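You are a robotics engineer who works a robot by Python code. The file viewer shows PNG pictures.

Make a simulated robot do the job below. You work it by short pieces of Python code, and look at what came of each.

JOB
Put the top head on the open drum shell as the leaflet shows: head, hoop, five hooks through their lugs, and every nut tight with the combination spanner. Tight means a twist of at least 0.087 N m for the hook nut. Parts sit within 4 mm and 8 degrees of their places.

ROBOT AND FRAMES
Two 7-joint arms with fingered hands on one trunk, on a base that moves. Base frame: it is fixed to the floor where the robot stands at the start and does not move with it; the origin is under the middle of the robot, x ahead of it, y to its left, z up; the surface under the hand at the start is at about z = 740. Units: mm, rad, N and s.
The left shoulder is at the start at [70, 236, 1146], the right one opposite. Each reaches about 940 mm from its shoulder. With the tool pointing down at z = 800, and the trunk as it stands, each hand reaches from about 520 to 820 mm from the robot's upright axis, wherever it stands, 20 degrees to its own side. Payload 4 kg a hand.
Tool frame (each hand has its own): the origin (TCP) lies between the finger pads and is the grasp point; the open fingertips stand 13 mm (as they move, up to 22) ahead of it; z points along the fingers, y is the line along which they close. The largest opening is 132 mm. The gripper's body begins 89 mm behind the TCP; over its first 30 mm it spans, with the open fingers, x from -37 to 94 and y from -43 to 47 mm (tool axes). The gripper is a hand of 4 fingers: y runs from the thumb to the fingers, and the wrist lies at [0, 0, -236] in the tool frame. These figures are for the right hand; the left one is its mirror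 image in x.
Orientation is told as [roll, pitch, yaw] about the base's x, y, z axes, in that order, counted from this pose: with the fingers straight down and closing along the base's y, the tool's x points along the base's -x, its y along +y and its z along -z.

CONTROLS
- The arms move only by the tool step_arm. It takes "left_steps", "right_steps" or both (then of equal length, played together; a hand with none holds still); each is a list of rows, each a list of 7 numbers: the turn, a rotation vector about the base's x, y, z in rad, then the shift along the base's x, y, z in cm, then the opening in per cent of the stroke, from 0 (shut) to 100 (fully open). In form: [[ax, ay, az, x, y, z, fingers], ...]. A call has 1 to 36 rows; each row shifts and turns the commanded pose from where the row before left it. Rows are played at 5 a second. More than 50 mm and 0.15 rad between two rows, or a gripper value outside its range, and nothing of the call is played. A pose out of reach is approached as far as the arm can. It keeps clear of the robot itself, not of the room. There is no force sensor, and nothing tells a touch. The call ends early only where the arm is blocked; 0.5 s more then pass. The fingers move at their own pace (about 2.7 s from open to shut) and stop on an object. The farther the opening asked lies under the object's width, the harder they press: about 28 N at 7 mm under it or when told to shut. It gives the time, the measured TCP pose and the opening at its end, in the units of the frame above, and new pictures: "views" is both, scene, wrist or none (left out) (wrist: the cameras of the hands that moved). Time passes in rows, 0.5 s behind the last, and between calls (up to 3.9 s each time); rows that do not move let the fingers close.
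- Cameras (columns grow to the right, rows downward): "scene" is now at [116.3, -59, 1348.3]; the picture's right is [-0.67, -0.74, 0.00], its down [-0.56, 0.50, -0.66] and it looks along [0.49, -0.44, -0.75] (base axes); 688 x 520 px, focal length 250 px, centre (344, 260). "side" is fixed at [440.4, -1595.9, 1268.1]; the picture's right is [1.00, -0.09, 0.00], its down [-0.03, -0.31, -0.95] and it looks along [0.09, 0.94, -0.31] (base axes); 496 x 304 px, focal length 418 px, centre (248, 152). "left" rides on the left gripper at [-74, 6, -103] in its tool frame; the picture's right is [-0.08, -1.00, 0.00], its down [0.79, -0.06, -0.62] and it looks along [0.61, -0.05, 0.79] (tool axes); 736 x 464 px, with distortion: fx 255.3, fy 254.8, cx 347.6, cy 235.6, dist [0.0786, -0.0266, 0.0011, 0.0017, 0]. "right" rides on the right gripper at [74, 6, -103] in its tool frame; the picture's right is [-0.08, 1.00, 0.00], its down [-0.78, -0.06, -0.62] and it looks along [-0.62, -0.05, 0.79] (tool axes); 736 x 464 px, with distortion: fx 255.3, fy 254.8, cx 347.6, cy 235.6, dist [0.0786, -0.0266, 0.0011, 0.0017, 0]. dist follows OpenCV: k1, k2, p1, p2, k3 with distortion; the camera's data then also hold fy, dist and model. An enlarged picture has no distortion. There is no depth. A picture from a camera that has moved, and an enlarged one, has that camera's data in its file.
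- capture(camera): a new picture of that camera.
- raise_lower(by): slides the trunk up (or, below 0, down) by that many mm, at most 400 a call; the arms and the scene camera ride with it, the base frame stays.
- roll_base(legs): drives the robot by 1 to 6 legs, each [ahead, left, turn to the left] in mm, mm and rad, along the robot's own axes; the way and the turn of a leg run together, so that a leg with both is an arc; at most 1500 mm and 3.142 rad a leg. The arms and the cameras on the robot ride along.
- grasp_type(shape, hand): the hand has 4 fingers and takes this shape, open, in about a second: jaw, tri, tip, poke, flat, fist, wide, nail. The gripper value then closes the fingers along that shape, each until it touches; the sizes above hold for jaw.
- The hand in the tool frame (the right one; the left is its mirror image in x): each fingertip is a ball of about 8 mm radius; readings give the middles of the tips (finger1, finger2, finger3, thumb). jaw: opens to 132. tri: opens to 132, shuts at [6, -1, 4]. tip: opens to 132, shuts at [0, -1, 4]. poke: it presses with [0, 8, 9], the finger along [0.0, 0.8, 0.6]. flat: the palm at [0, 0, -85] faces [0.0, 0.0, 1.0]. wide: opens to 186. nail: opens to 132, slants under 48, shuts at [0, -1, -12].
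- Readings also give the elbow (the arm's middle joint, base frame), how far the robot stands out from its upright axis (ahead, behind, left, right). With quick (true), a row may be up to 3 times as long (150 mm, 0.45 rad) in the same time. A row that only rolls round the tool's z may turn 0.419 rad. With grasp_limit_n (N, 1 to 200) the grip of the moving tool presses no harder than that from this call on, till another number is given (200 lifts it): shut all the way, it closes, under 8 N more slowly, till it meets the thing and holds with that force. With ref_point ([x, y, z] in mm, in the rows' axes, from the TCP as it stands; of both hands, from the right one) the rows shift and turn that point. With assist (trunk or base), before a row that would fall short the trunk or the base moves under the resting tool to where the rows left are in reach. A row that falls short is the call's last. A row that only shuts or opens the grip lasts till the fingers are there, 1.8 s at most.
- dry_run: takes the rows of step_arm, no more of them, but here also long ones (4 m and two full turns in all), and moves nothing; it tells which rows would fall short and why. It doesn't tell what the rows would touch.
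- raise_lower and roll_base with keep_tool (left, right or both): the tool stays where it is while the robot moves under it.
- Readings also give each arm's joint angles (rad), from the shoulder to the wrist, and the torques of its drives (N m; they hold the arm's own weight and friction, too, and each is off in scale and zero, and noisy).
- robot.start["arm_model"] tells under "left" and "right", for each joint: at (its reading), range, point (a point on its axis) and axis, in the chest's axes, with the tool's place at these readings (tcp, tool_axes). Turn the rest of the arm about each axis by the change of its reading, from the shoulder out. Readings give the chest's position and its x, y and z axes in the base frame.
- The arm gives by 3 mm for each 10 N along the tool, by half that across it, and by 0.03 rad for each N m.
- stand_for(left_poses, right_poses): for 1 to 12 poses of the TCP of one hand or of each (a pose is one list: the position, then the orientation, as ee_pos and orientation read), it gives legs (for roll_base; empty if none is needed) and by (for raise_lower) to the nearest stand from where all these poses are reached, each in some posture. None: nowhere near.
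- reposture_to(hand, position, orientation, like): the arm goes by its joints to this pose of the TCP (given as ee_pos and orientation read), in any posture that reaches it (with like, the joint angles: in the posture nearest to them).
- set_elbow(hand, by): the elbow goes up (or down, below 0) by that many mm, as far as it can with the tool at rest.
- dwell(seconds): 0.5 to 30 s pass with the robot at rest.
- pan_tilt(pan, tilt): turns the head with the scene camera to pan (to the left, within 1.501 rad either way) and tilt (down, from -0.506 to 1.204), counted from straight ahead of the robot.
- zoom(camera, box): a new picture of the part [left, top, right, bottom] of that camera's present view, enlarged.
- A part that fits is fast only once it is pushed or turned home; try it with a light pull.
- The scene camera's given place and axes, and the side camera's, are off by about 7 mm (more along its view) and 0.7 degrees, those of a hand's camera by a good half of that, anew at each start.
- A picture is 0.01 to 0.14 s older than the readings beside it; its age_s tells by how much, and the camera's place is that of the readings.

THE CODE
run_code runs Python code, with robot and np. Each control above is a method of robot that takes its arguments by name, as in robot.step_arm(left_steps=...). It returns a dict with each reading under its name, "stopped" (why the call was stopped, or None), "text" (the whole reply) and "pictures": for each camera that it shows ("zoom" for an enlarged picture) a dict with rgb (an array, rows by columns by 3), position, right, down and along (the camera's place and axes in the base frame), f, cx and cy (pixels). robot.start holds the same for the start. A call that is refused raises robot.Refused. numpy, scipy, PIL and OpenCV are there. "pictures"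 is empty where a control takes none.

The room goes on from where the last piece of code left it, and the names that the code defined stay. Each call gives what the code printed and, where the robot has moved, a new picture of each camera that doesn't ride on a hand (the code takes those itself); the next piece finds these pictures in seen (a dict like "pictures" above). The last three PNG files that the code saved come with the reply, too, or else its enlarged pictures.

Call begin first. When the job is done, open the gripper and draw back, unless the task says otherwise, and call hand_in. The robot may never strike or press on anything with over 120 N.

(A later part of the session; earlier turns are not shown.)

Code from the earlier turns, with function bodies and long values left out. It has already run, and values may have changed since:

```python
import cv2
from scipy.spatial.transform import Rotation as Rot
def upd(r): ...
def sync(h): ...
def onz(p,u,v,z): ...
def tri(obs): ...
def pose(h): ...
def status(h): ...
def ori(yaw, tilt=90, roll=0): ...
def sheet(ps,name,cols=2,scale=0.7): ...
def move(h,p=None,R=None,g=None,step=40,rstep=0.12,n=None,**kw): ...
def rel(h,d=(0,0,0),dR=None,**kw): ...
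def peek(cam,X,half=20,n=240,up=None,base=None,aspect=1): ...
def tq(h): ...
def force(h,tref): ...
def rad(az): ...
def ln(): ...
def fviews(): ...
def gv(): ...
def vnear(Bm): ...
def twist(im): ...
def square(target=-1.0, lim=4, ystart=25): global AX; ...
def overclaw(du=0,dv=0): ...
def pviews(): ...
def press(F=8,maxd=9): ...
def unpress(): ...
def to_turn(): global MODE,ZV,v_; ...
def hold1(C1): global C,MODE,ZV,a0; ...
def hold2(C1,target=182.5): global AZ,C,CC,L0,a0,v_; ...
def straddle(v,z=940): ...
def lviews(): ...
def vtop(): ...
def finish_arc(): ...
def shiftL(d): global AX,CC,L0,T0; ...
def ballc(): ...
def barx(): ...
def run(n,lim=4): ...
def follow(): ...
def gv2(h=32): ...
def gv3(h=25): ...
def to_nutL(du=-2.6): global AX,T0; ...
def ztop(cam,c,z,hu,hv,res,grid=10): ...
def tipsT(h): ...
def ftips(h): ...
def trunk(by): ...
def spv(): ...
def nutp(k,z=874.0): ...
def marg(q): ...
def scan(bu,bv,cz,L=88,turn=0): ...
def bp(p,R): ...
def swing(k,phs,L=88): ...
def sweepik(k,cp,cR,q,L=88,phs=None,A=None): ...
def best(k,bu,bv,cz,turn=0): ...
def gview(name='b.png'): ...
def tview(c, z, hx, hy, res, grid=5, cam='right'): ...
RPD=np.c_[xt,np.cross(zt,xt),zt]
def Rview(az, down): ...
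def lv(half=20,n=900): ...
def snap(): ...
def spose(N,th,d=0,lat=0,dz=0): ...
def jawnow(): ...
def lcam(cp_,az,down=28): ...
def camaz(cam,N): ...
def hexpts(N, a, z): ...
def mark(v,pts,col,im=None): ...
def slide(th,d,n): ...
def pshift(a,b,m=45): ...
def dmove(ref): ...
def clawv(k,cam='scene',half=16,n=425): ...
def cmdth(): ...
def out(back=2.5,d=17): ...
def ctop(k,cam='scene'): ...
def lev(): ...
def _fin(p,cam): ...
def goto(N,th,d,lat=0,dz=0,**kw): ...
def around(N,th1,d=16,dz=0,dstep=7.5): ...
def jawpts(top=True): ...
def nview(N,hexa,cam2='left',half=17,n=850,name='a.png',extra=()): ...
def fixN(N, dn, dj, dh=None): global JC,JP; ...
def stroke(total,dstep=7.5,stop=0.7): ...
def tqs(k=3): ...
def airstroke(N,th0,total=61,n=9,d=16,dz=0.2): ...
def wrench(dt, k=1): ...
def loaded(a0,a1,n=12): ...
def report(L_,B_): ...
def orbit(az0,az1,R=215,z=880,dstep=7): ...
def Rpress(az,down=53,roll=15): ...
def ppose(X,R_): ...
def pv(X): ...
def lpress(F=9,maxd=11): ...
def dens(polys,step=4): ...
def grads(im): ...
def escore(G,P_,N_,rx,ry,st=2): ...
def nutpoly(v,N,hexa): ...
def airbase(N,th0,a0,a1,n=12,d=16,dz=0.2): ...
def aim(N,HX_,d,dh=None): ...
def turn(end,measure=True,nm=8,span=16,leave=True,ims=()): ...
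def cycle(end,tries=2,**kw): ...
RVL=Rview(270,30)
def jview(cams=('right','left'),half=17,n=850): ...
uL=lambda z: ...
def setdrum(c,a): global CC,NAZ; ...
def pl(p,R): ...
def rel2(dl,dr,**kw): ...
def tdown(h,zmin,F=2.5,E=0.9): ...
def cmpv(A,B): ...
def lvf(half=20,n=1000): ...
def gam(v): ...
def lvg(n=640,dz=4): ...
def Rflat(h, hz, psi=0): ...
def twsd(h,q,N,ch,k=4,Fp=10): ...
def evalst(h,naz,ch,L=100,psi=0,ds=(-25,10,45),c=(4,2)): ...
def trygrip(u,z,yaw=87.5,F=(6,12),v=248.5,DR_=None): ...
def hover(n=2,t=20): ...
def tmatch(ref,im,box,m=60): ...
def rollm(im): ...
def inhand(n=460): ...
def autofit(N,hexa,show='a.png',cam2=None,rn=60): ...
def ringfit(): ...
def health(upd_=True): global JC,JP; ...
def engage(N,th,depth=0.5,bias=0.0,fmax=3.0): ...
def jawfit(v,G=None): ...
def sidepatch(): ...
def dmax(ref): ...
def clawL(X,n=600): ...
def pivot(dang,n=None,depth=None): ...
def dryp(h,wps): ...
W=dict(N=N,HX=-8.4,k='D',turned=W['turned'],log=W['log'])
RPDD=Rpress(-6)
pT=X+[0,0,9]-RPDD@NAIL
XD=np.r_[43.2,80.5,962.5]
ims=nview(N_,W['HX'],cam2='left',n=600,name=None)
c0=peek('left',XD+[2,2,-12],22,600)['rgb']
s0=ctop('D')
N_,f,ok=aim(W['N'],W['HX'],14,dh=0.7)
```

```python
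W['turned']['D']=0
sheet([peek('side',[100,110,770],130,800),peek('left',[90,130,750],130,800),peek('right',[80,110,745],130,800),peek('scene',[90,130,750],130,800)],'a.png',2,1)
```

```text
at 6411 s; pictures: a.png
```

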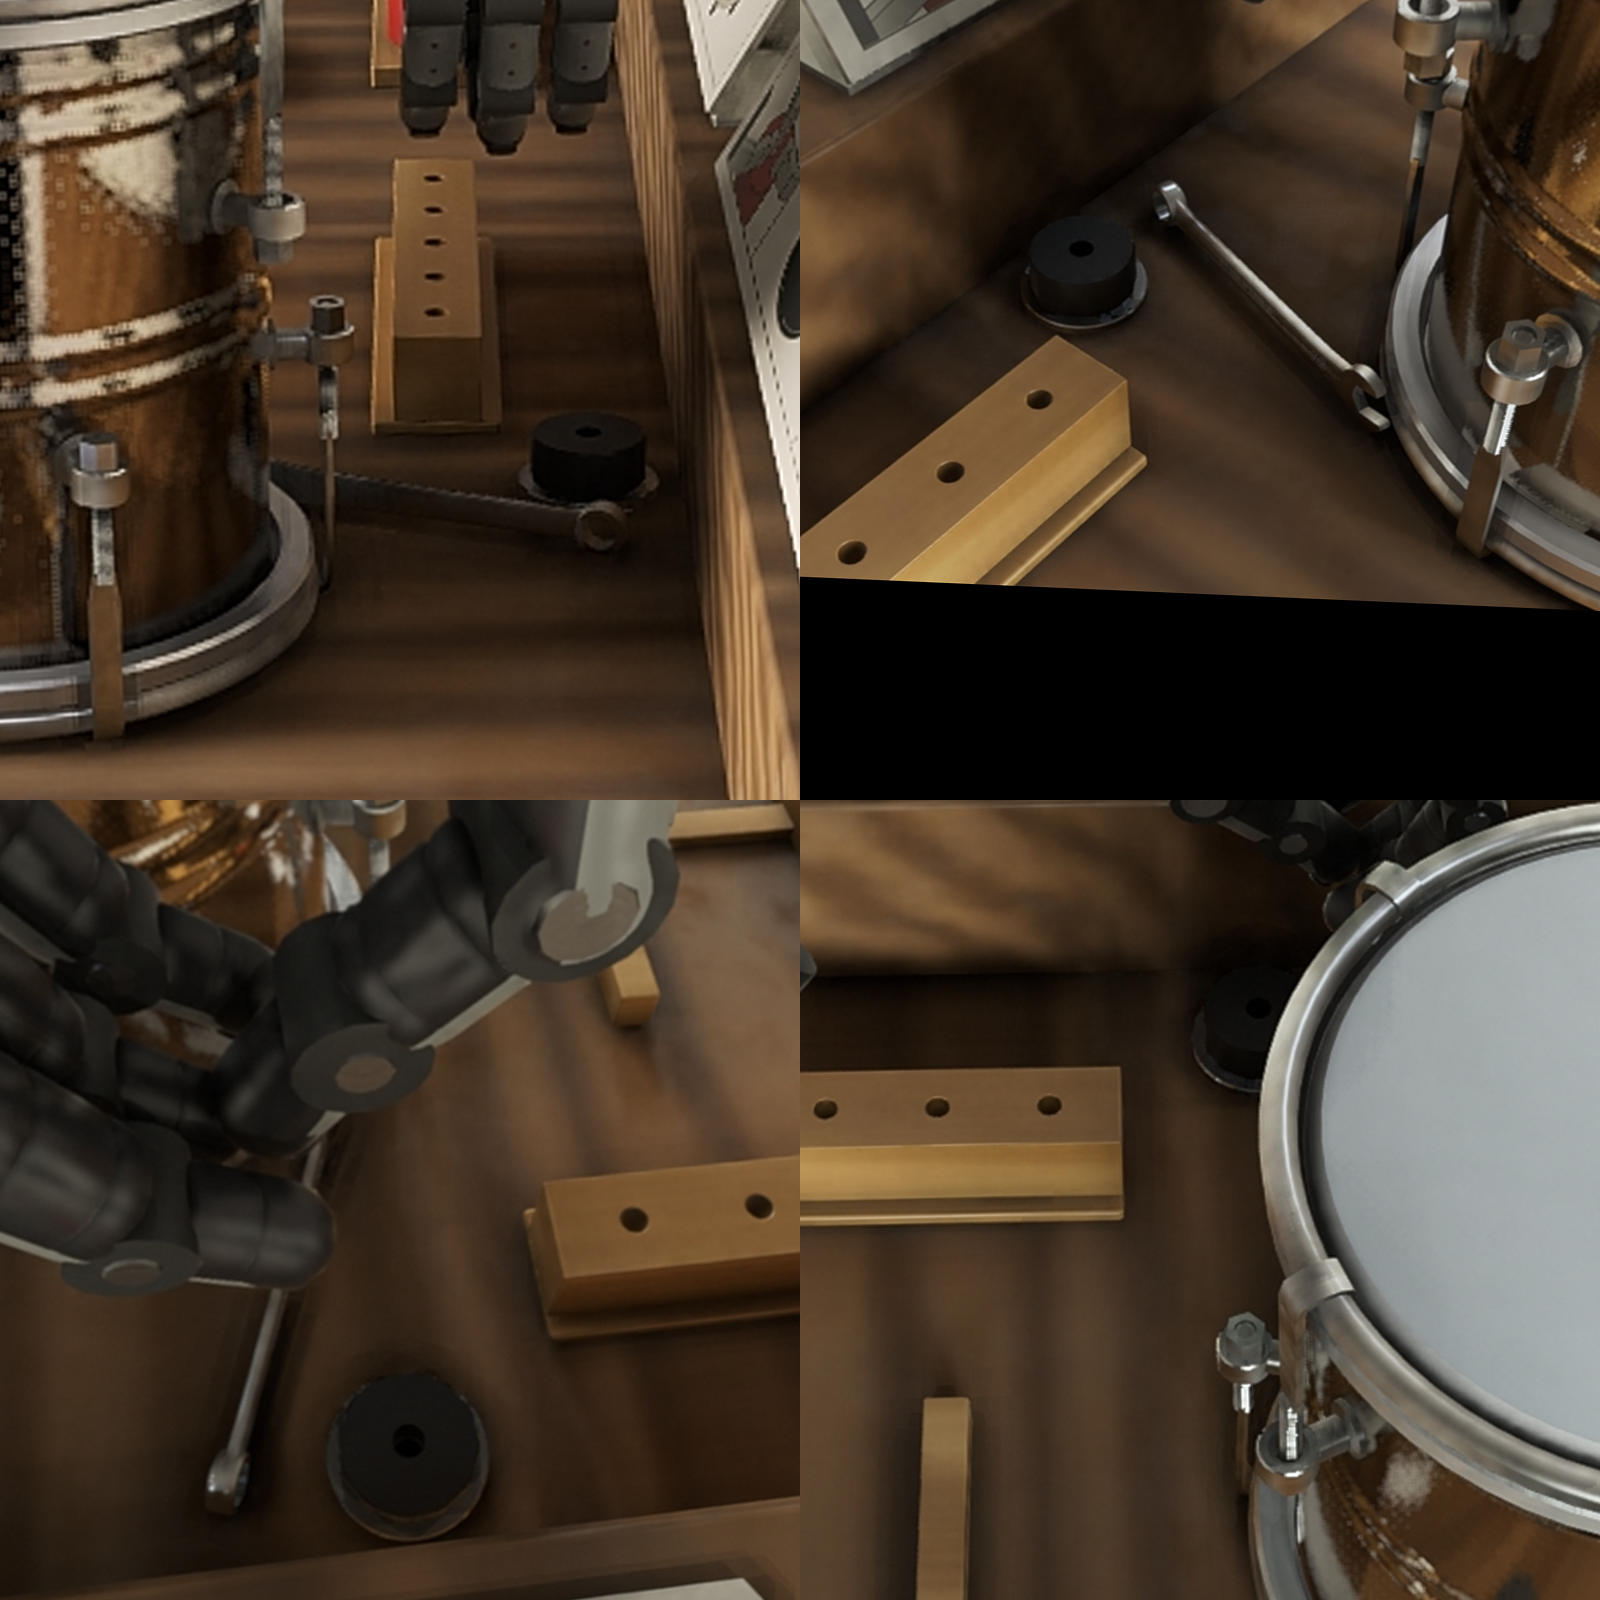

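```python
print(RPD.round(2), RVL.round(2))
vl=peek('left',[110,75,750],75,900); vs=peek('side',[110,75,750],75,900)
rel('right',[0,0,0],g=100,n=1,q=True) if False else None
sheet([vl,vs],'a.png',2,1)
```

```text
[[ 0.   -0.79  0.62]
 [-1.   -0.    0.  ]
 [ 0.   -0.62 -0.79]] [[-0.   -1.   -0.  ]
 [-0.5   0.   -0.87]
 [ 0.87 -0.   -0.5 ]]
at 6411 s; pictures: a.png
```

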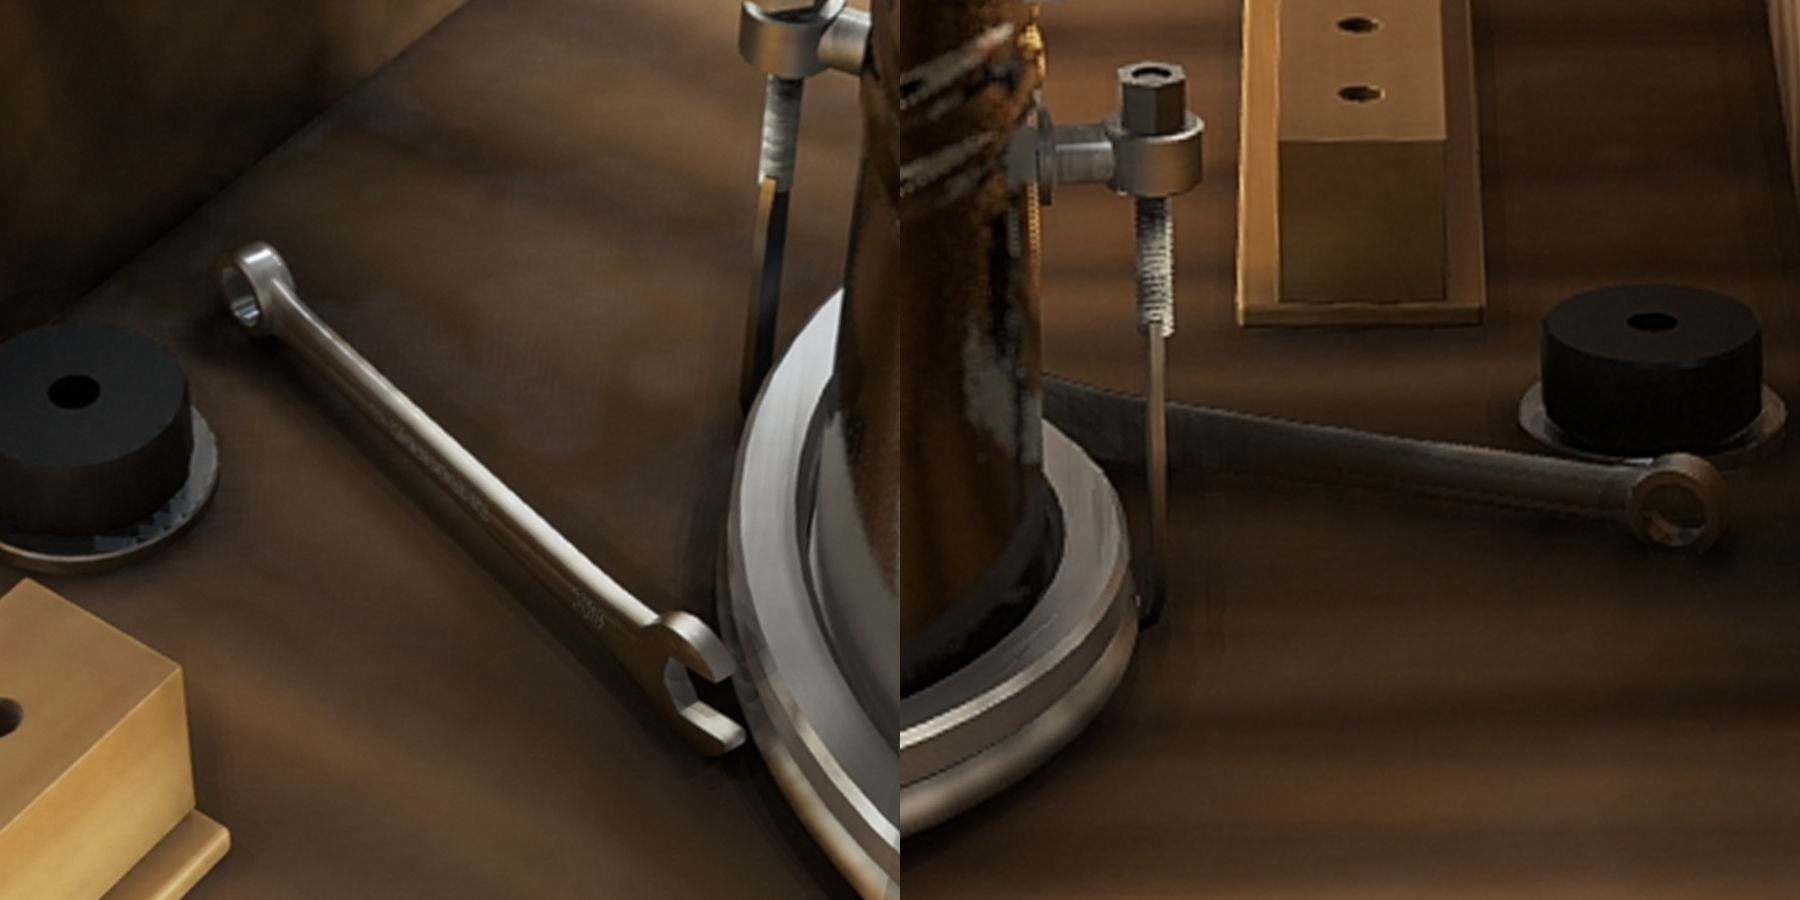

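```python
print(tri([(vl,255,290),(vs,777,500)]), onz(vl,255,290,747.5), onz(vl,705,695,751), onz(vl,75,392,757), tri([(vl,75,392),(vs,752,322)]))
move('right',[128,70,890],ori(175,90,0),40,n=6)
upd(robot.dwell(seconds=1.0))
vr=peek('right',[110,75,750],85,900)
sheet([gam(vr),peek('side',[130,70,850],140,900)],'a.png',2,1)
```

```text
(array([164.246,  60.099, 747.392]), array([0.208, 0.208])) [164.418  60.139 747.5  ] [ 45.76   96.432 751.   ] [164.    106.975 757.   ] (array([161.663, 108.894, 759.407]), array([0.277, 0.277]))
right pos [127.6  73.1 888.9] rpy [  0.1  -0.1 175.1] w 52.4 | err [-0.4  3.1 -1.1] [-0.1  0.1  0.1] g 40 q [ 1.66  0.07 -2.09  1.01 -1.16  0.34 -2.06] t 6412.6
at 6414 s; pictures: scene, side, a.png
```

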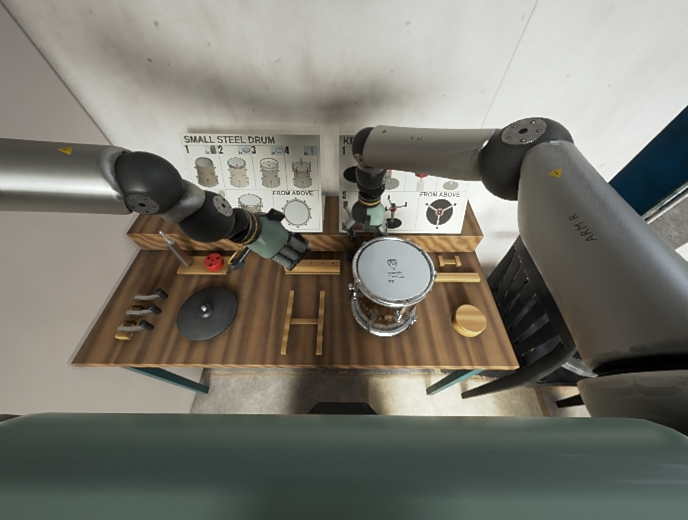

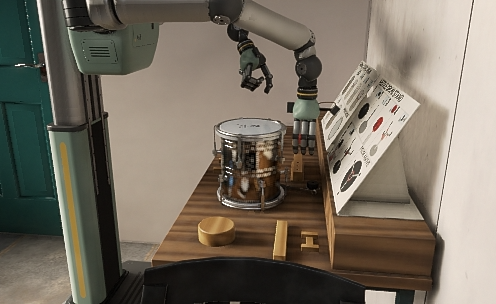

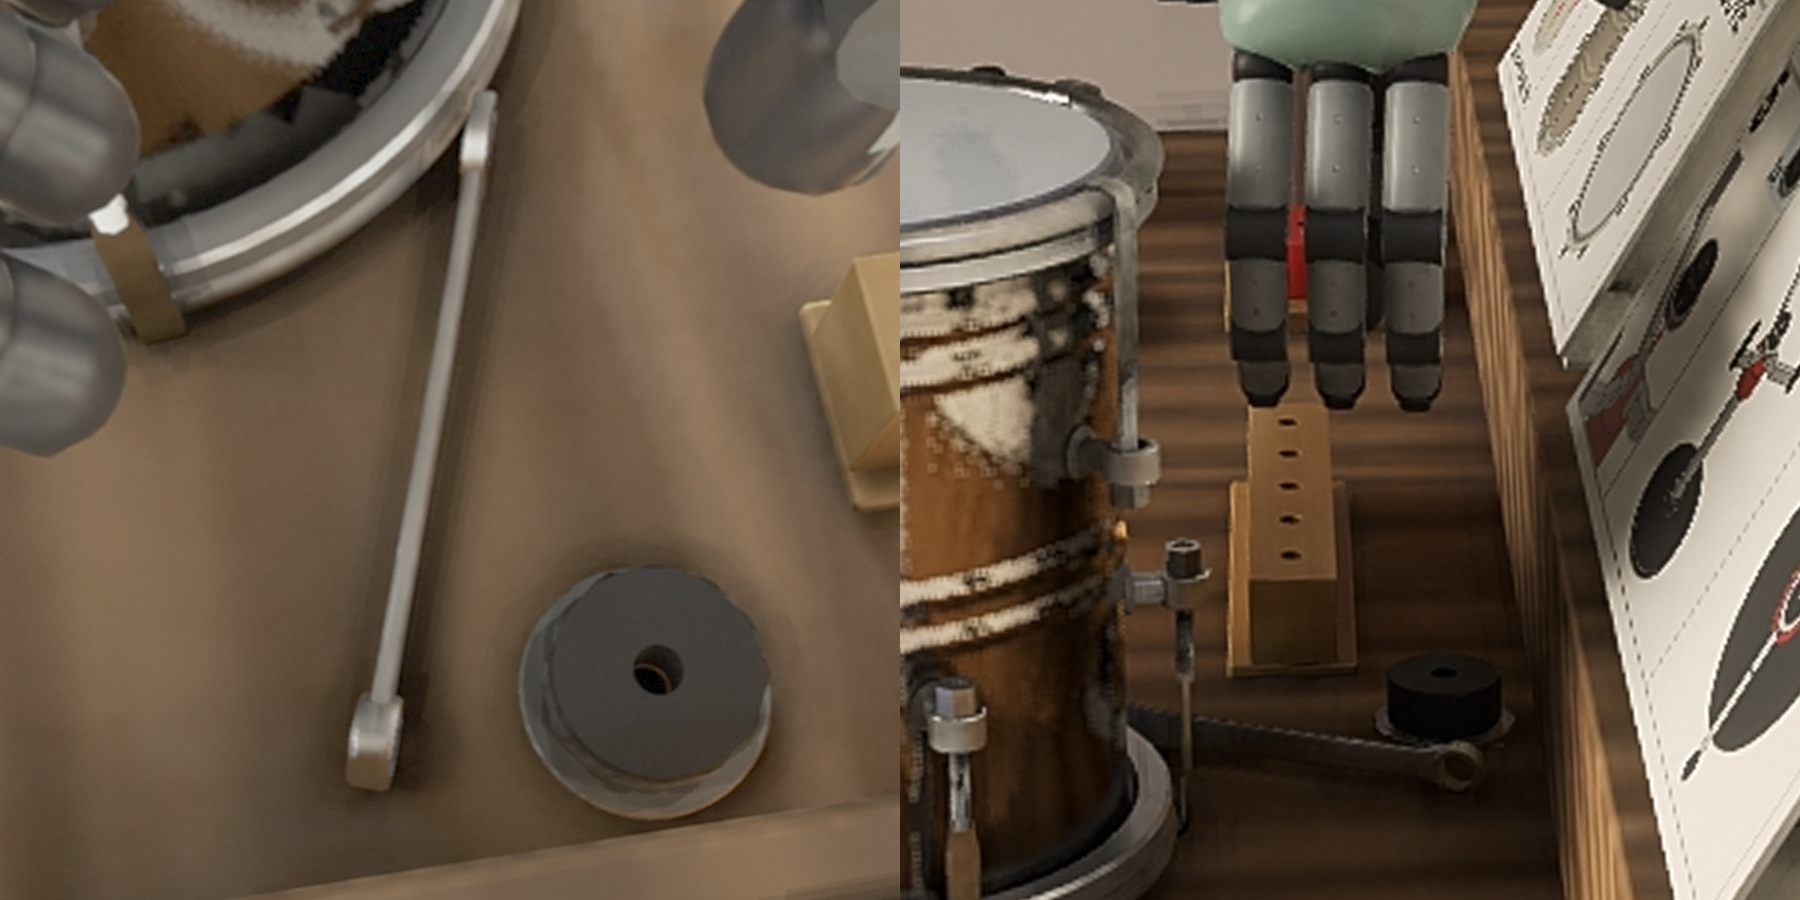

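```python
ring=onz(vr,375,740,754.5); jaw=onz(vr,476,140,762); print(ring,jaw,onz(vr,658,668,759.4), onz(vr,160,335,745), onz(vr,700,840,828))
v1=peek('side',[190,60,975],70,900); v2=peek('left',[205,100,835],90,900)
p_,R_=pose('right')
im=mark(v1,np.array([p_+R_@np.array(q) for q in [(74,6,-103),(94,6,-103),(94,6,-90),(94,6,-116),(74,6,-80)]]),(0,255,0))
sheet([im,v2],'a.png',2,1)
```

```text
[162.516  54.366 754.5  ] [ 51.004  88.924 762.   ] [158.233 103.987 759.4  ] [ 75.654  21.783 745.   ] [190.851  92.304 828.   ]
at 6414 s; pictures: a.png
```

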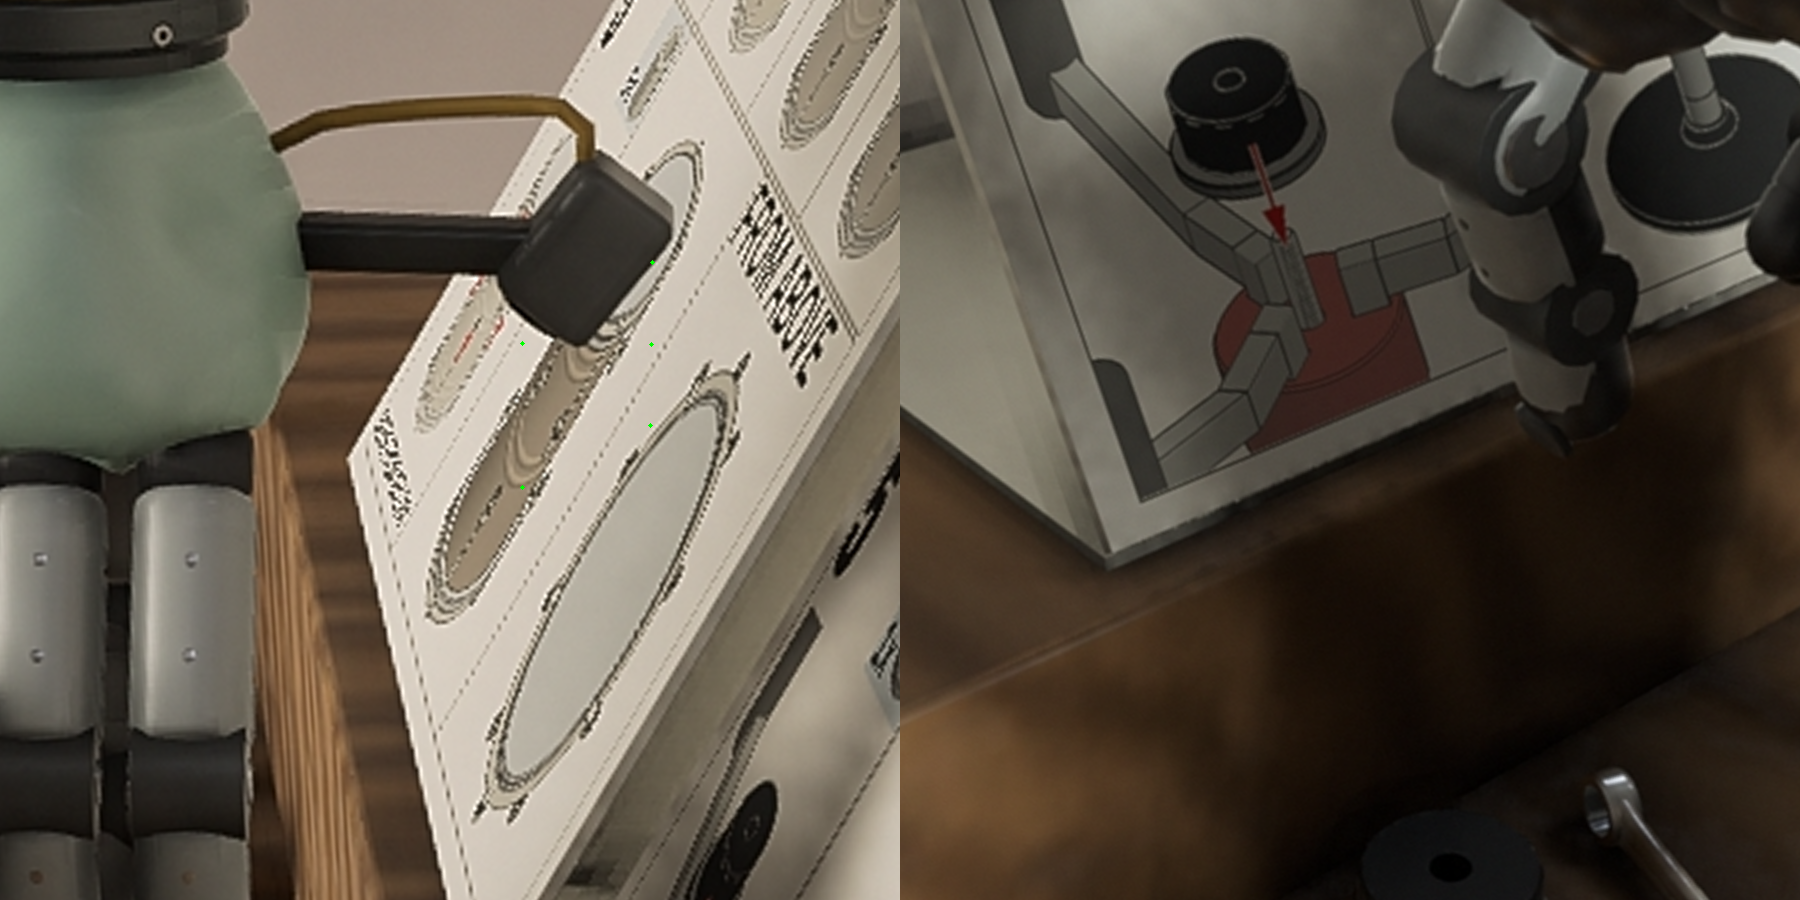

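```python
r=upd(robot.raise_lower(by=-50.,keep_tool='both')); print(r['stopped']); 
for h in ['left','right']: sync(h); status(h)
ax_=rad(-17.2); RF=Rot.from_rotvec(ax_*np.radians(-11)).as_matrix()@ori(162.8,90,0); print(RF.round(2))
PF=np.array([51,88.9,752.])+67*ax_; print(PF)
move('right',PF-125*RF[:,2]+[4,-3,0],RF,14,n=5,grasp_limit_n=15)
move('right',PF-70*RF[:,2]+[2,-3,0],RF,14,n=5)
sheet([peek('side',[130,70,860],130,900),peek('left',[110,80,860],130,900)],'a.png',2,1)
```

```text
None
left pos [  -6.6  250.3 1030.2] rpy [-11.2  35.6 121.3] w 0.0 | err [0. 0. 0.] [0. 0. 0.] g 100 q [ 2.15  0.91 -2.08  2.36 -0.81 -0.2   0.43] t 6415.0
right pos [128.1  73.6 890.5] rpy [  0.1  -0.1 175.1] w 52.4 | err [0. 0. 0.] [0. 0. 0.] g 40 q [ 1.72  0.09 -2.04  1.06 -1.24  0.35 -2.07] t 6415.0
[[ 0.96 -0.29 -0.06]
 [-0.3  -0.94 -0.18]
 [-0.    0.19 -0.98]]
[115.004  69.088 752.   ]
right pos [125.4  88.7 872.2] rpy [ 10.6  -0.2 162.7] w 17.8 | err [-0.7 -0.2 -2.5] [ 0.5  0.1 -0.1] g 14 q [ 1.66 -0.21 -2.26  0.69 -1.36  0.53 -1.96] t 6417.2
right pos [120.1  79.7 819.6] rpy [ 10.5  -0.2 162.7] w 17.8 | err [-0.8  0.9 -1.1] [ 0.6  0.1 -0.1] g 14 q [ 1.58 -0.19 -2.27  0.69 -1.28  0.47 -1.92] t 6419.4
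at 6419 s; pictures: scene, side, a.png
```

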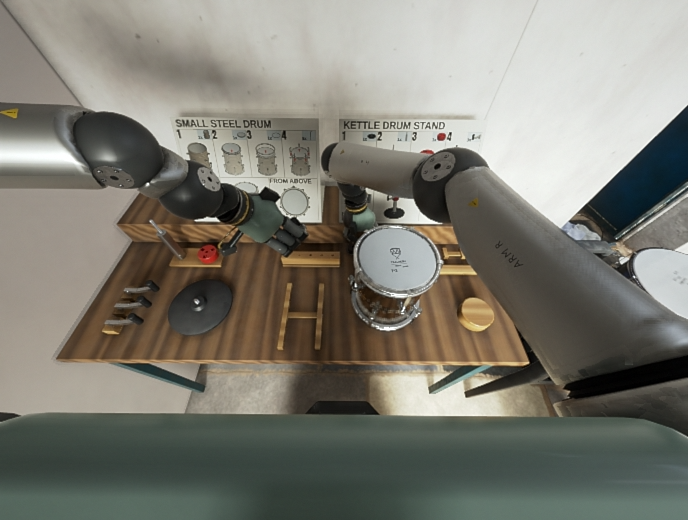

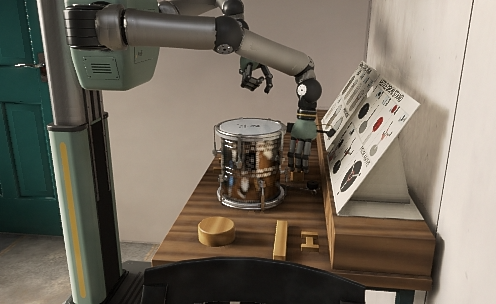

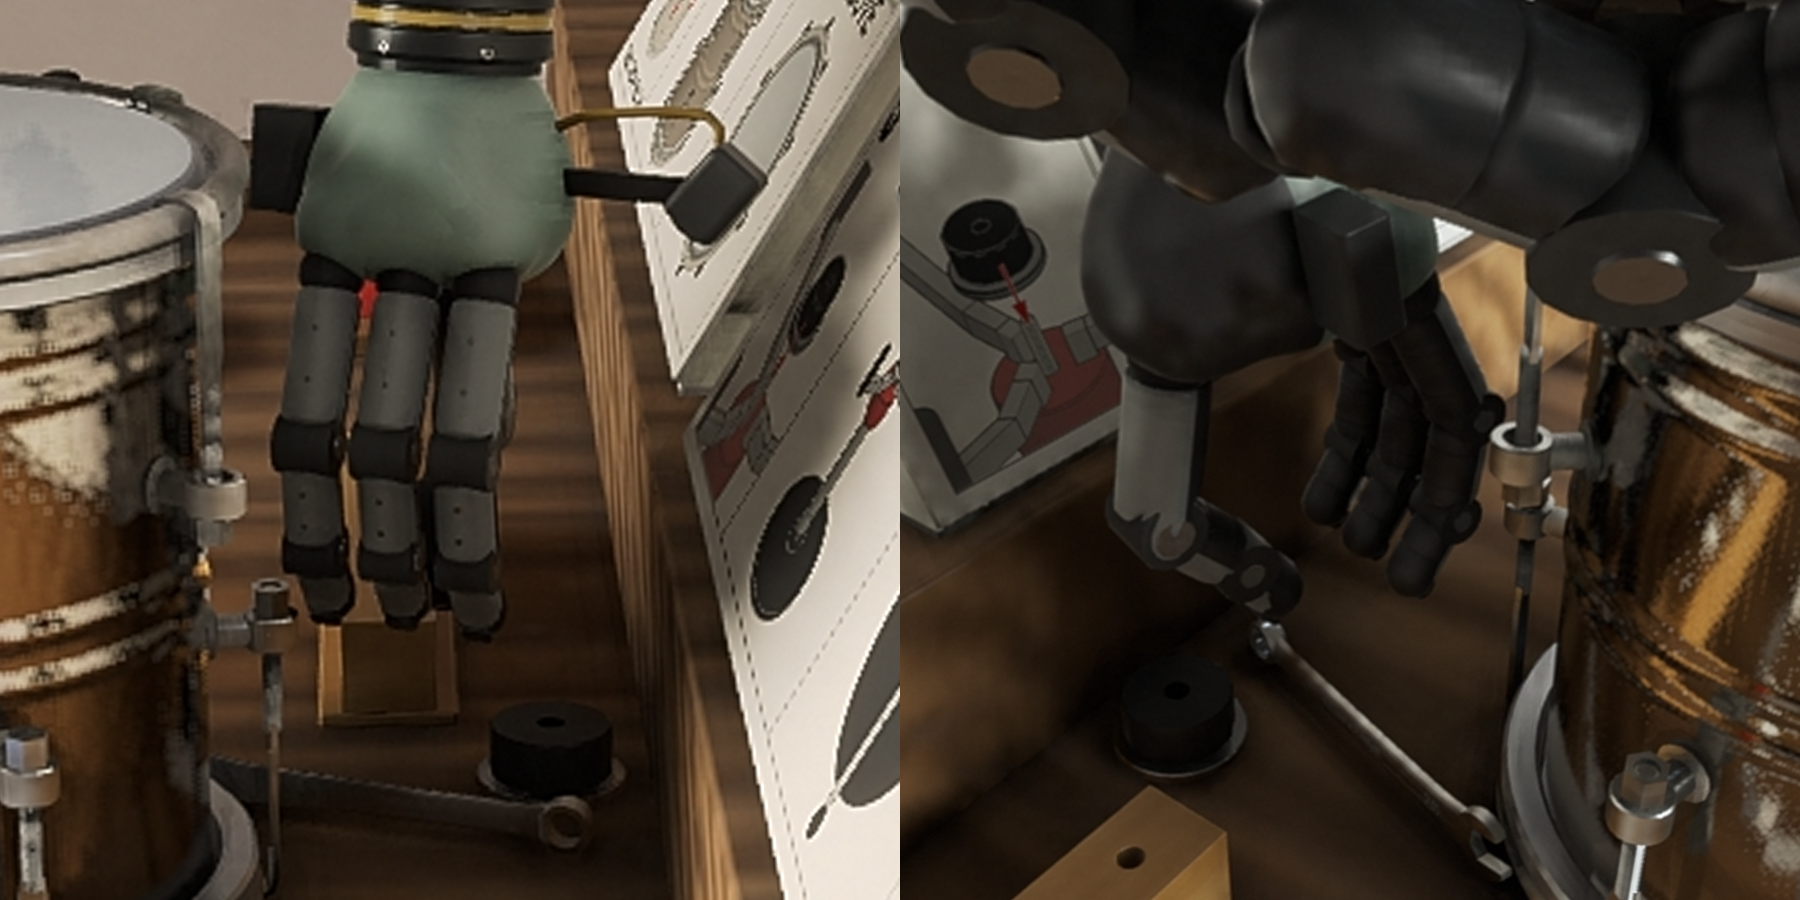

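```python
move('right',PF-45*RF[:,2]+[2,0,0],RF,14,n=4); move('right',PF-22*RF[:,2]+[2,0,0],RF,14,n=4)
vr=peek('right',PF+[0,0,4],40,900); vl=peek('left',PF+[0,0,4],50,900)
ft=ftips('right'); print(ft.round(1))
hl=np.array([np.array([51,88.9,755.])+s_*ax_ for s_ in range(20,110,10)])
sheet([mark(vr,np.vstack([hl,ft]),(0,255,0),gam(vr)),mark(vl,np.vstack([hl,ft]),(0,255,0),gam(vl))],'a.png',2,1)
sheet([peek('side',[130,70,830],110,900)],'b.png',1,1)
```

```text
right pos [119.   76.9 794.3] rpy [ 10.6  -0.2 162.7] w 17.8 | err [-0.5 -0.4 -1.9] [ 0.5  0.1 -0.1] g 14 q [ 1.52 -0.21 -2.31  0.64 -1.25  0.48 -1.93] t 6420.5
right pos [118.3  74.4 772.9] rpy [ 10.6  -0.2 162.7] w 17.8 | err [ 0.   1.3 -0.7] [ 0.5  0.1 -0.1] g 14 q [ 1.48 -0.22 -2.34  0.58 -1.22  0.49 -1.93] t 6421.6
[[134.9  51.1 770. ]
 [112.1  58.  771. ]
 [ 90.6  64.  770. ]
 [123.5  90.4 766.3]]
at 6422 s; pictures: scene, side, a.png, b.png
```

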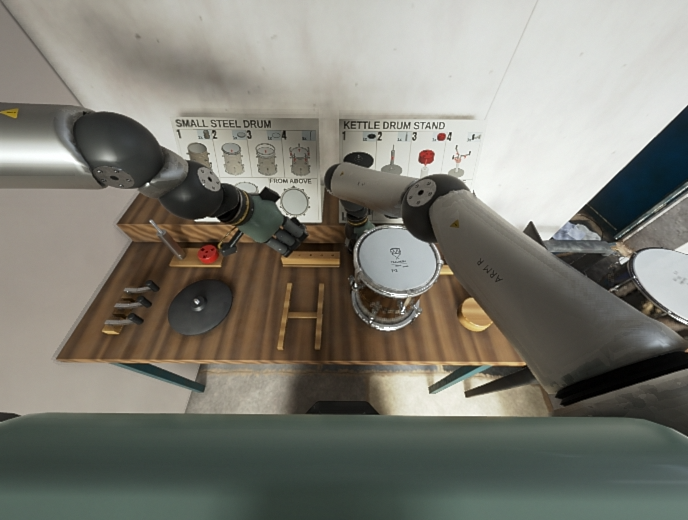

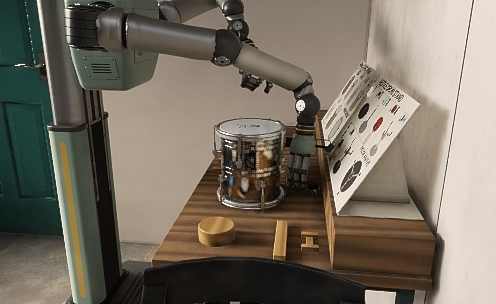

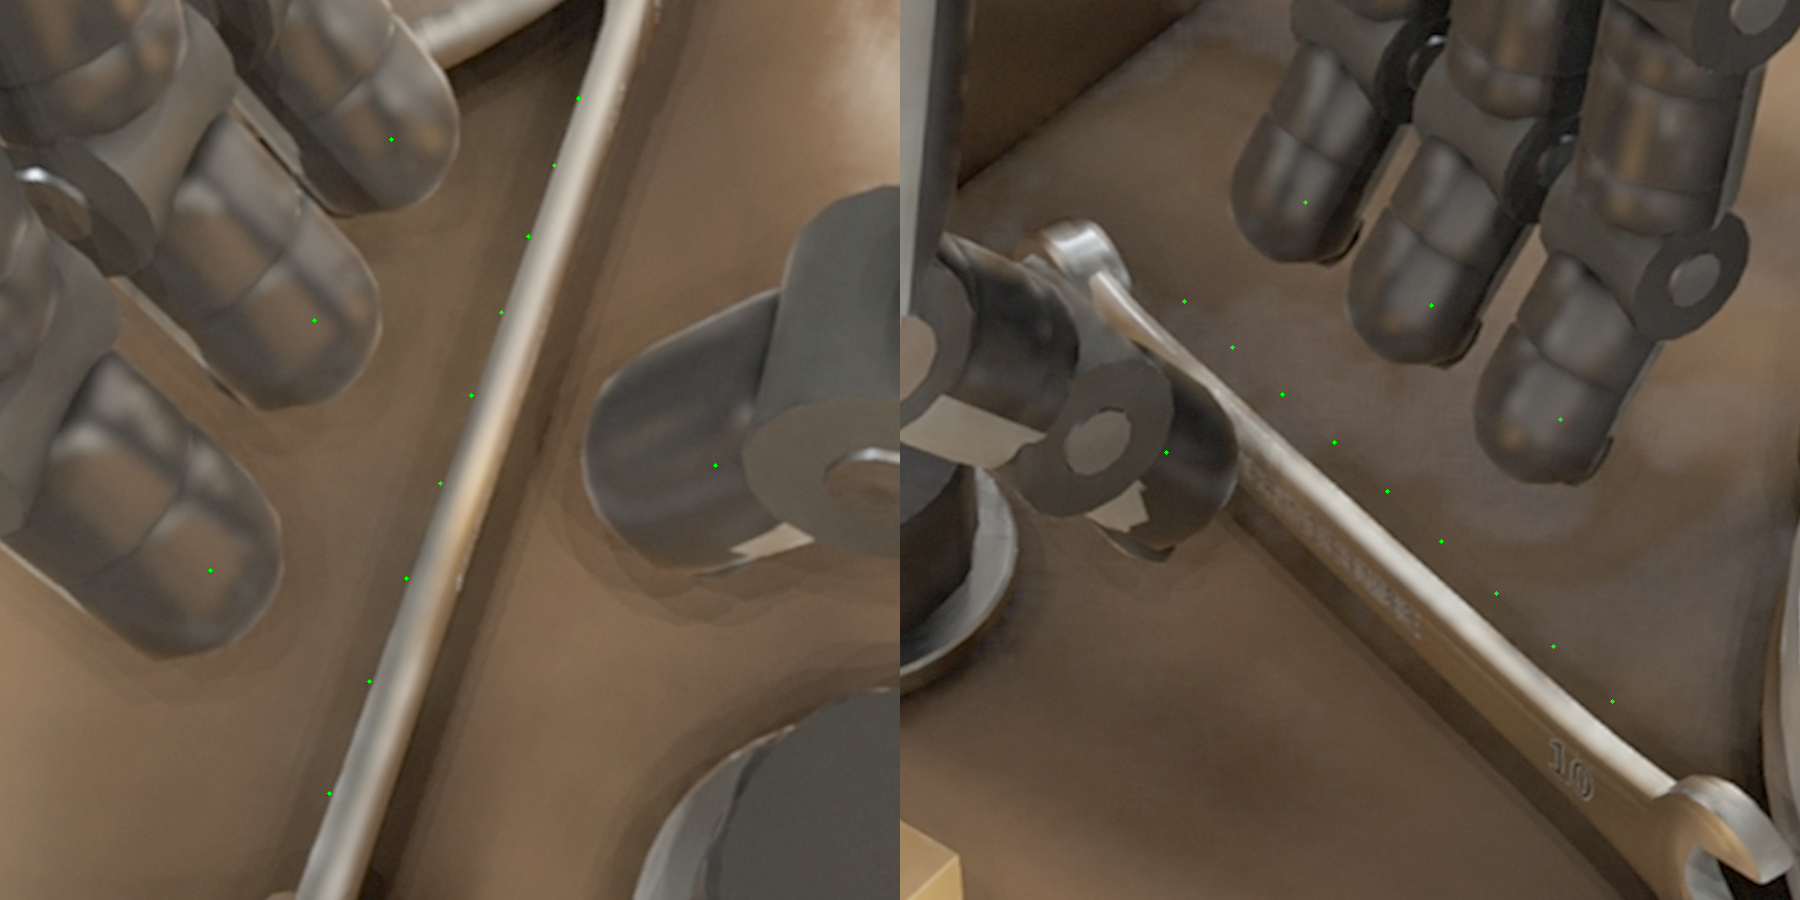

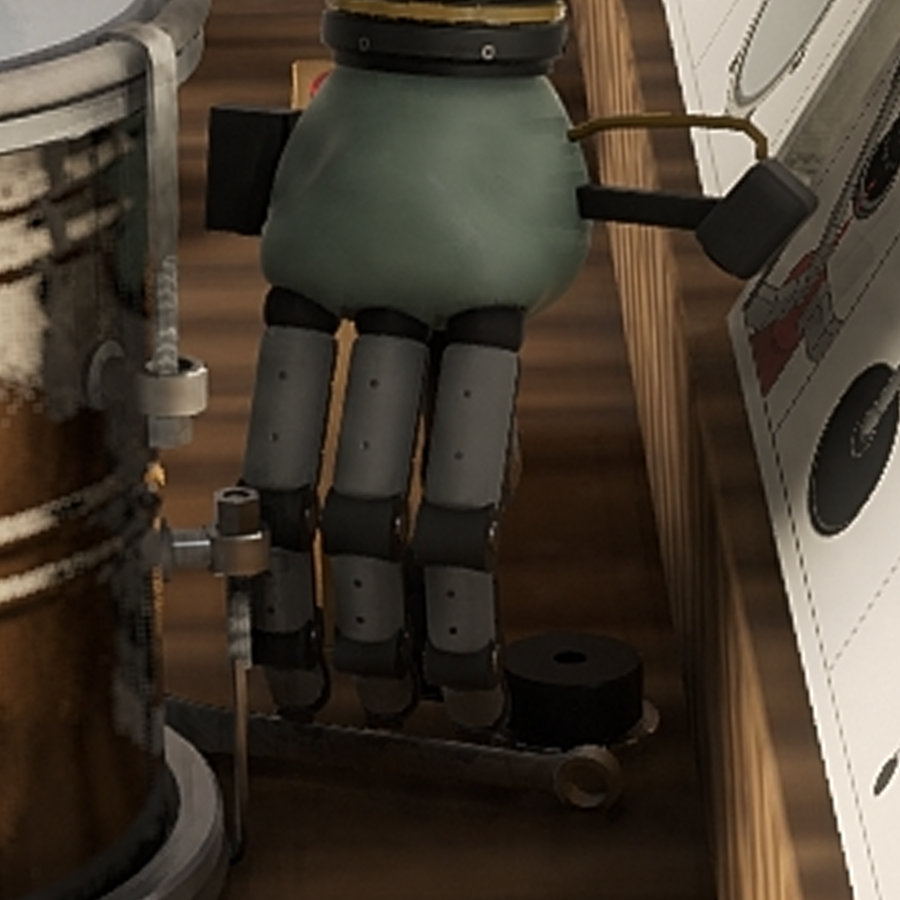

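```python
PF2=PF+[2,0,0]+2.8*rad(72.8)+[0,0,3.5]
move('right',PF2-17*RF[:,2],RF,14,n=2); t1=tq('right'); move('right',PF2-5*RF[:,2],RF,14,n=4); print(force('right',t1).round(1)); move('right',PF2,RF,14,n=3); print(force('right',t1).round(1))
vr=peek('right',PF+[0,0,0],40,900); vl=peek('left',PF+[0,0,4],50,900)
print(ftips('right').round(1))
sheet([gam(vr),gam(vl)],'a.png',2,1)
sheet([peek('side',[150,70,830],90,900)],'b.png',1,1)
```

```text
right pos [119.5  76.7 771.1] rpy [ 10.5  -0.2 162.7] w 17.8 | err [ 0.7  1.8 -1.1] [ 0.6  0.1 -0.1] g 14 q [ 1.47 -0.24 -2.36  0.56 -1.21  0.51 -1.94] t 6422.5
right pos [120.2  73.9 759.2] rpy [ 10.6  -0.2 162.7] w 17.8 | err [ 2.1  1.2 -1.2] [ 0.5  0.1 -0.1] g 14 q [ 1.44 -0.25 -2.39  0.52 -1.19  0.52 -1.94] t 6423.6
[ 0.2 -0.4  0.8]
right pos [119.3  73.8 757.2] rpy [ 10.7   0.1 163. ] w 18.0 | err [1.5 2.  1.7] [ 0.3 -0.2  0.2] g 14 q [ 1.43 -0.26 -2.42  0.49 -1.18  0.54 -1.94] t 6424.7
[0.2 0.3 6.4]
[[136.1  50.6 754.5]
 [113.3  57.4 755.3]
 [ 91.7  63.3 754.2]
 [123.9  89.  751.4]]
at 6425 s; pictures: scene, side, a.png, b.png
```

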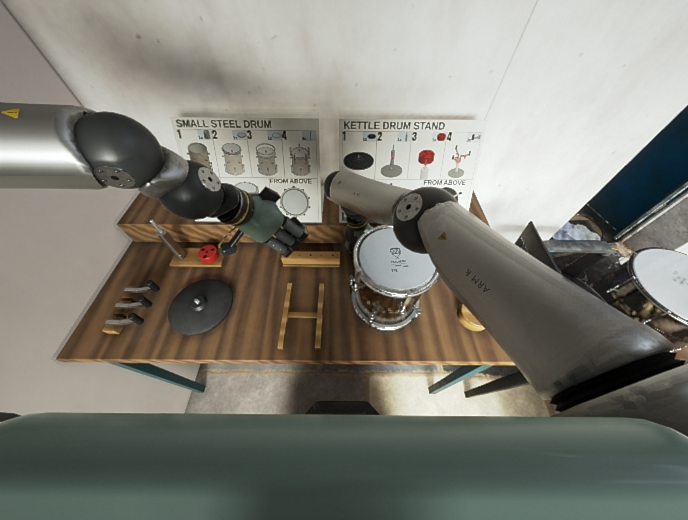

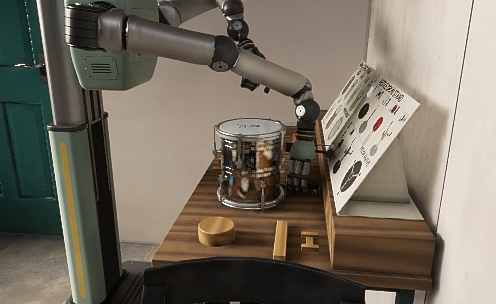

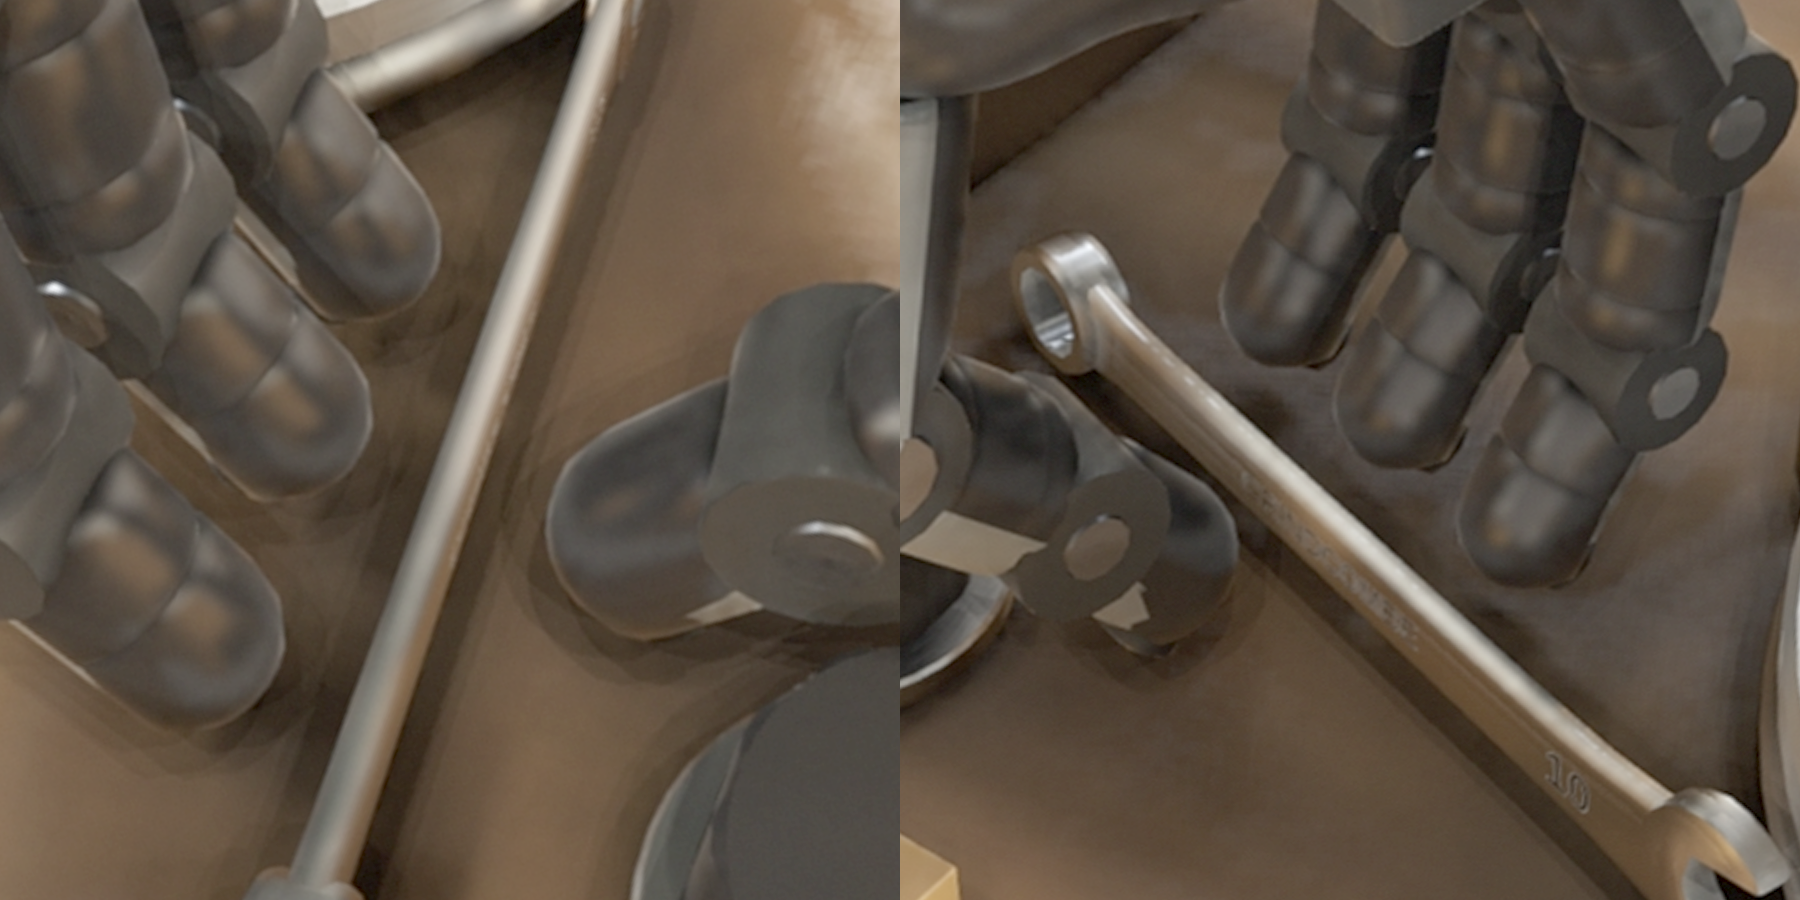

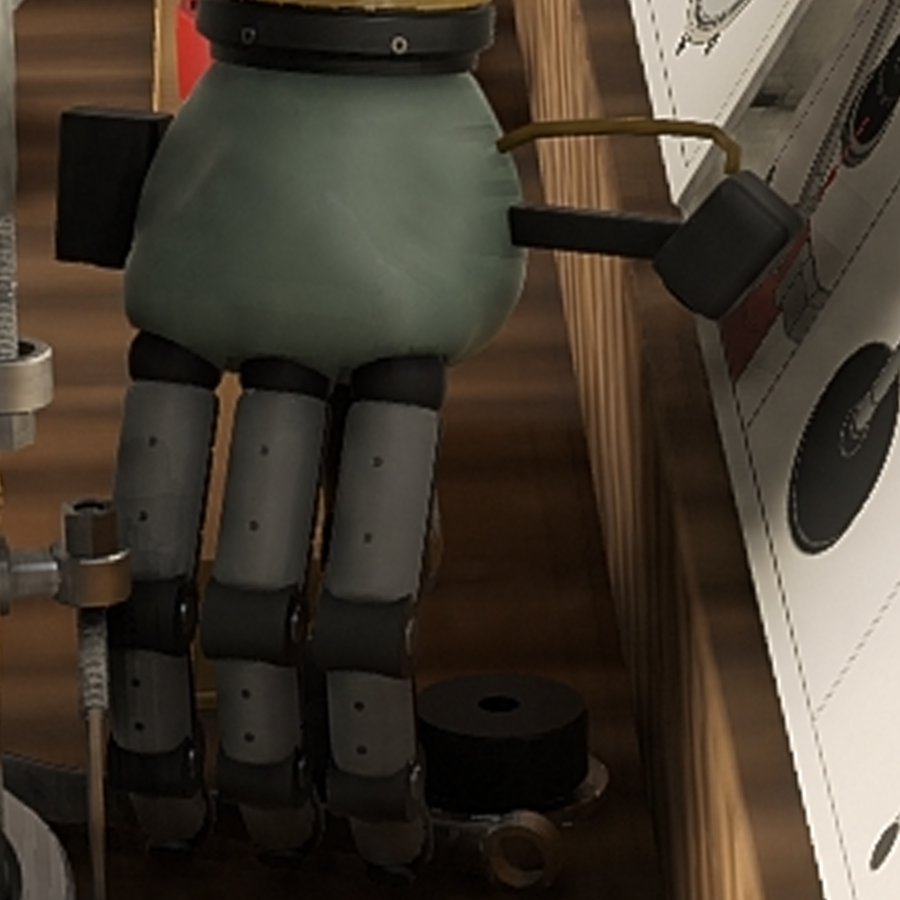

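```python
rel('right',[0,0,0.8],n=1,q=True)
move('right',g=0,n=6,grasp_limit_n=12); print(force('right',t1).round(1))
a_=[gam(peek('right',PF,40,640)),gam(peek('left',PF+[0,0,4],50,640))]
rel('right',[3,1,6],n=3); rel('right',[1,2,10],n=3)
a_+=[gam(peek('right',PF+[4,3,16],40,640)),gam(peek('left',PF+[4,3,20],50,640))]
sheet(a_,'a.png',2,1)
```

```text
right pos [120.5  73.7 755.2] rpy [ 10.9  -0.1 162.7] w 1.7 | err [ 2.6  2.  -1.1] [ 0.1  0.  -0.1] g 0 q [ 1.43 -0.26 -2.42  0.5  -1.19  0.54 -1.94] t 6427.3
[0.6 0.5 1.9]
right pos [122.5  73.5 761.4] rpy [ 10.9  -0.1 162.7] w 1.7 | err [ 1.6  0.7 -0.9] [ 0.1  0.  -0.1] g 0 q [ 1.44 -0.27 -2.42  0.5  -1.19  0.55 -1.94] t 6429.2
right pos [121.8  75.6 771.4] rpy [ 10.9  -0.1 162.7] w 1.7 | err [-0.1  0.8 -0.9] [ 0.1  0.  -0.1] g 0 q [ 1.46 -0.26 -2.4   0.52 -1.21  0.55 -1.94] t 6430.3
at 6430 s; pictures: scene, side, a.png
```

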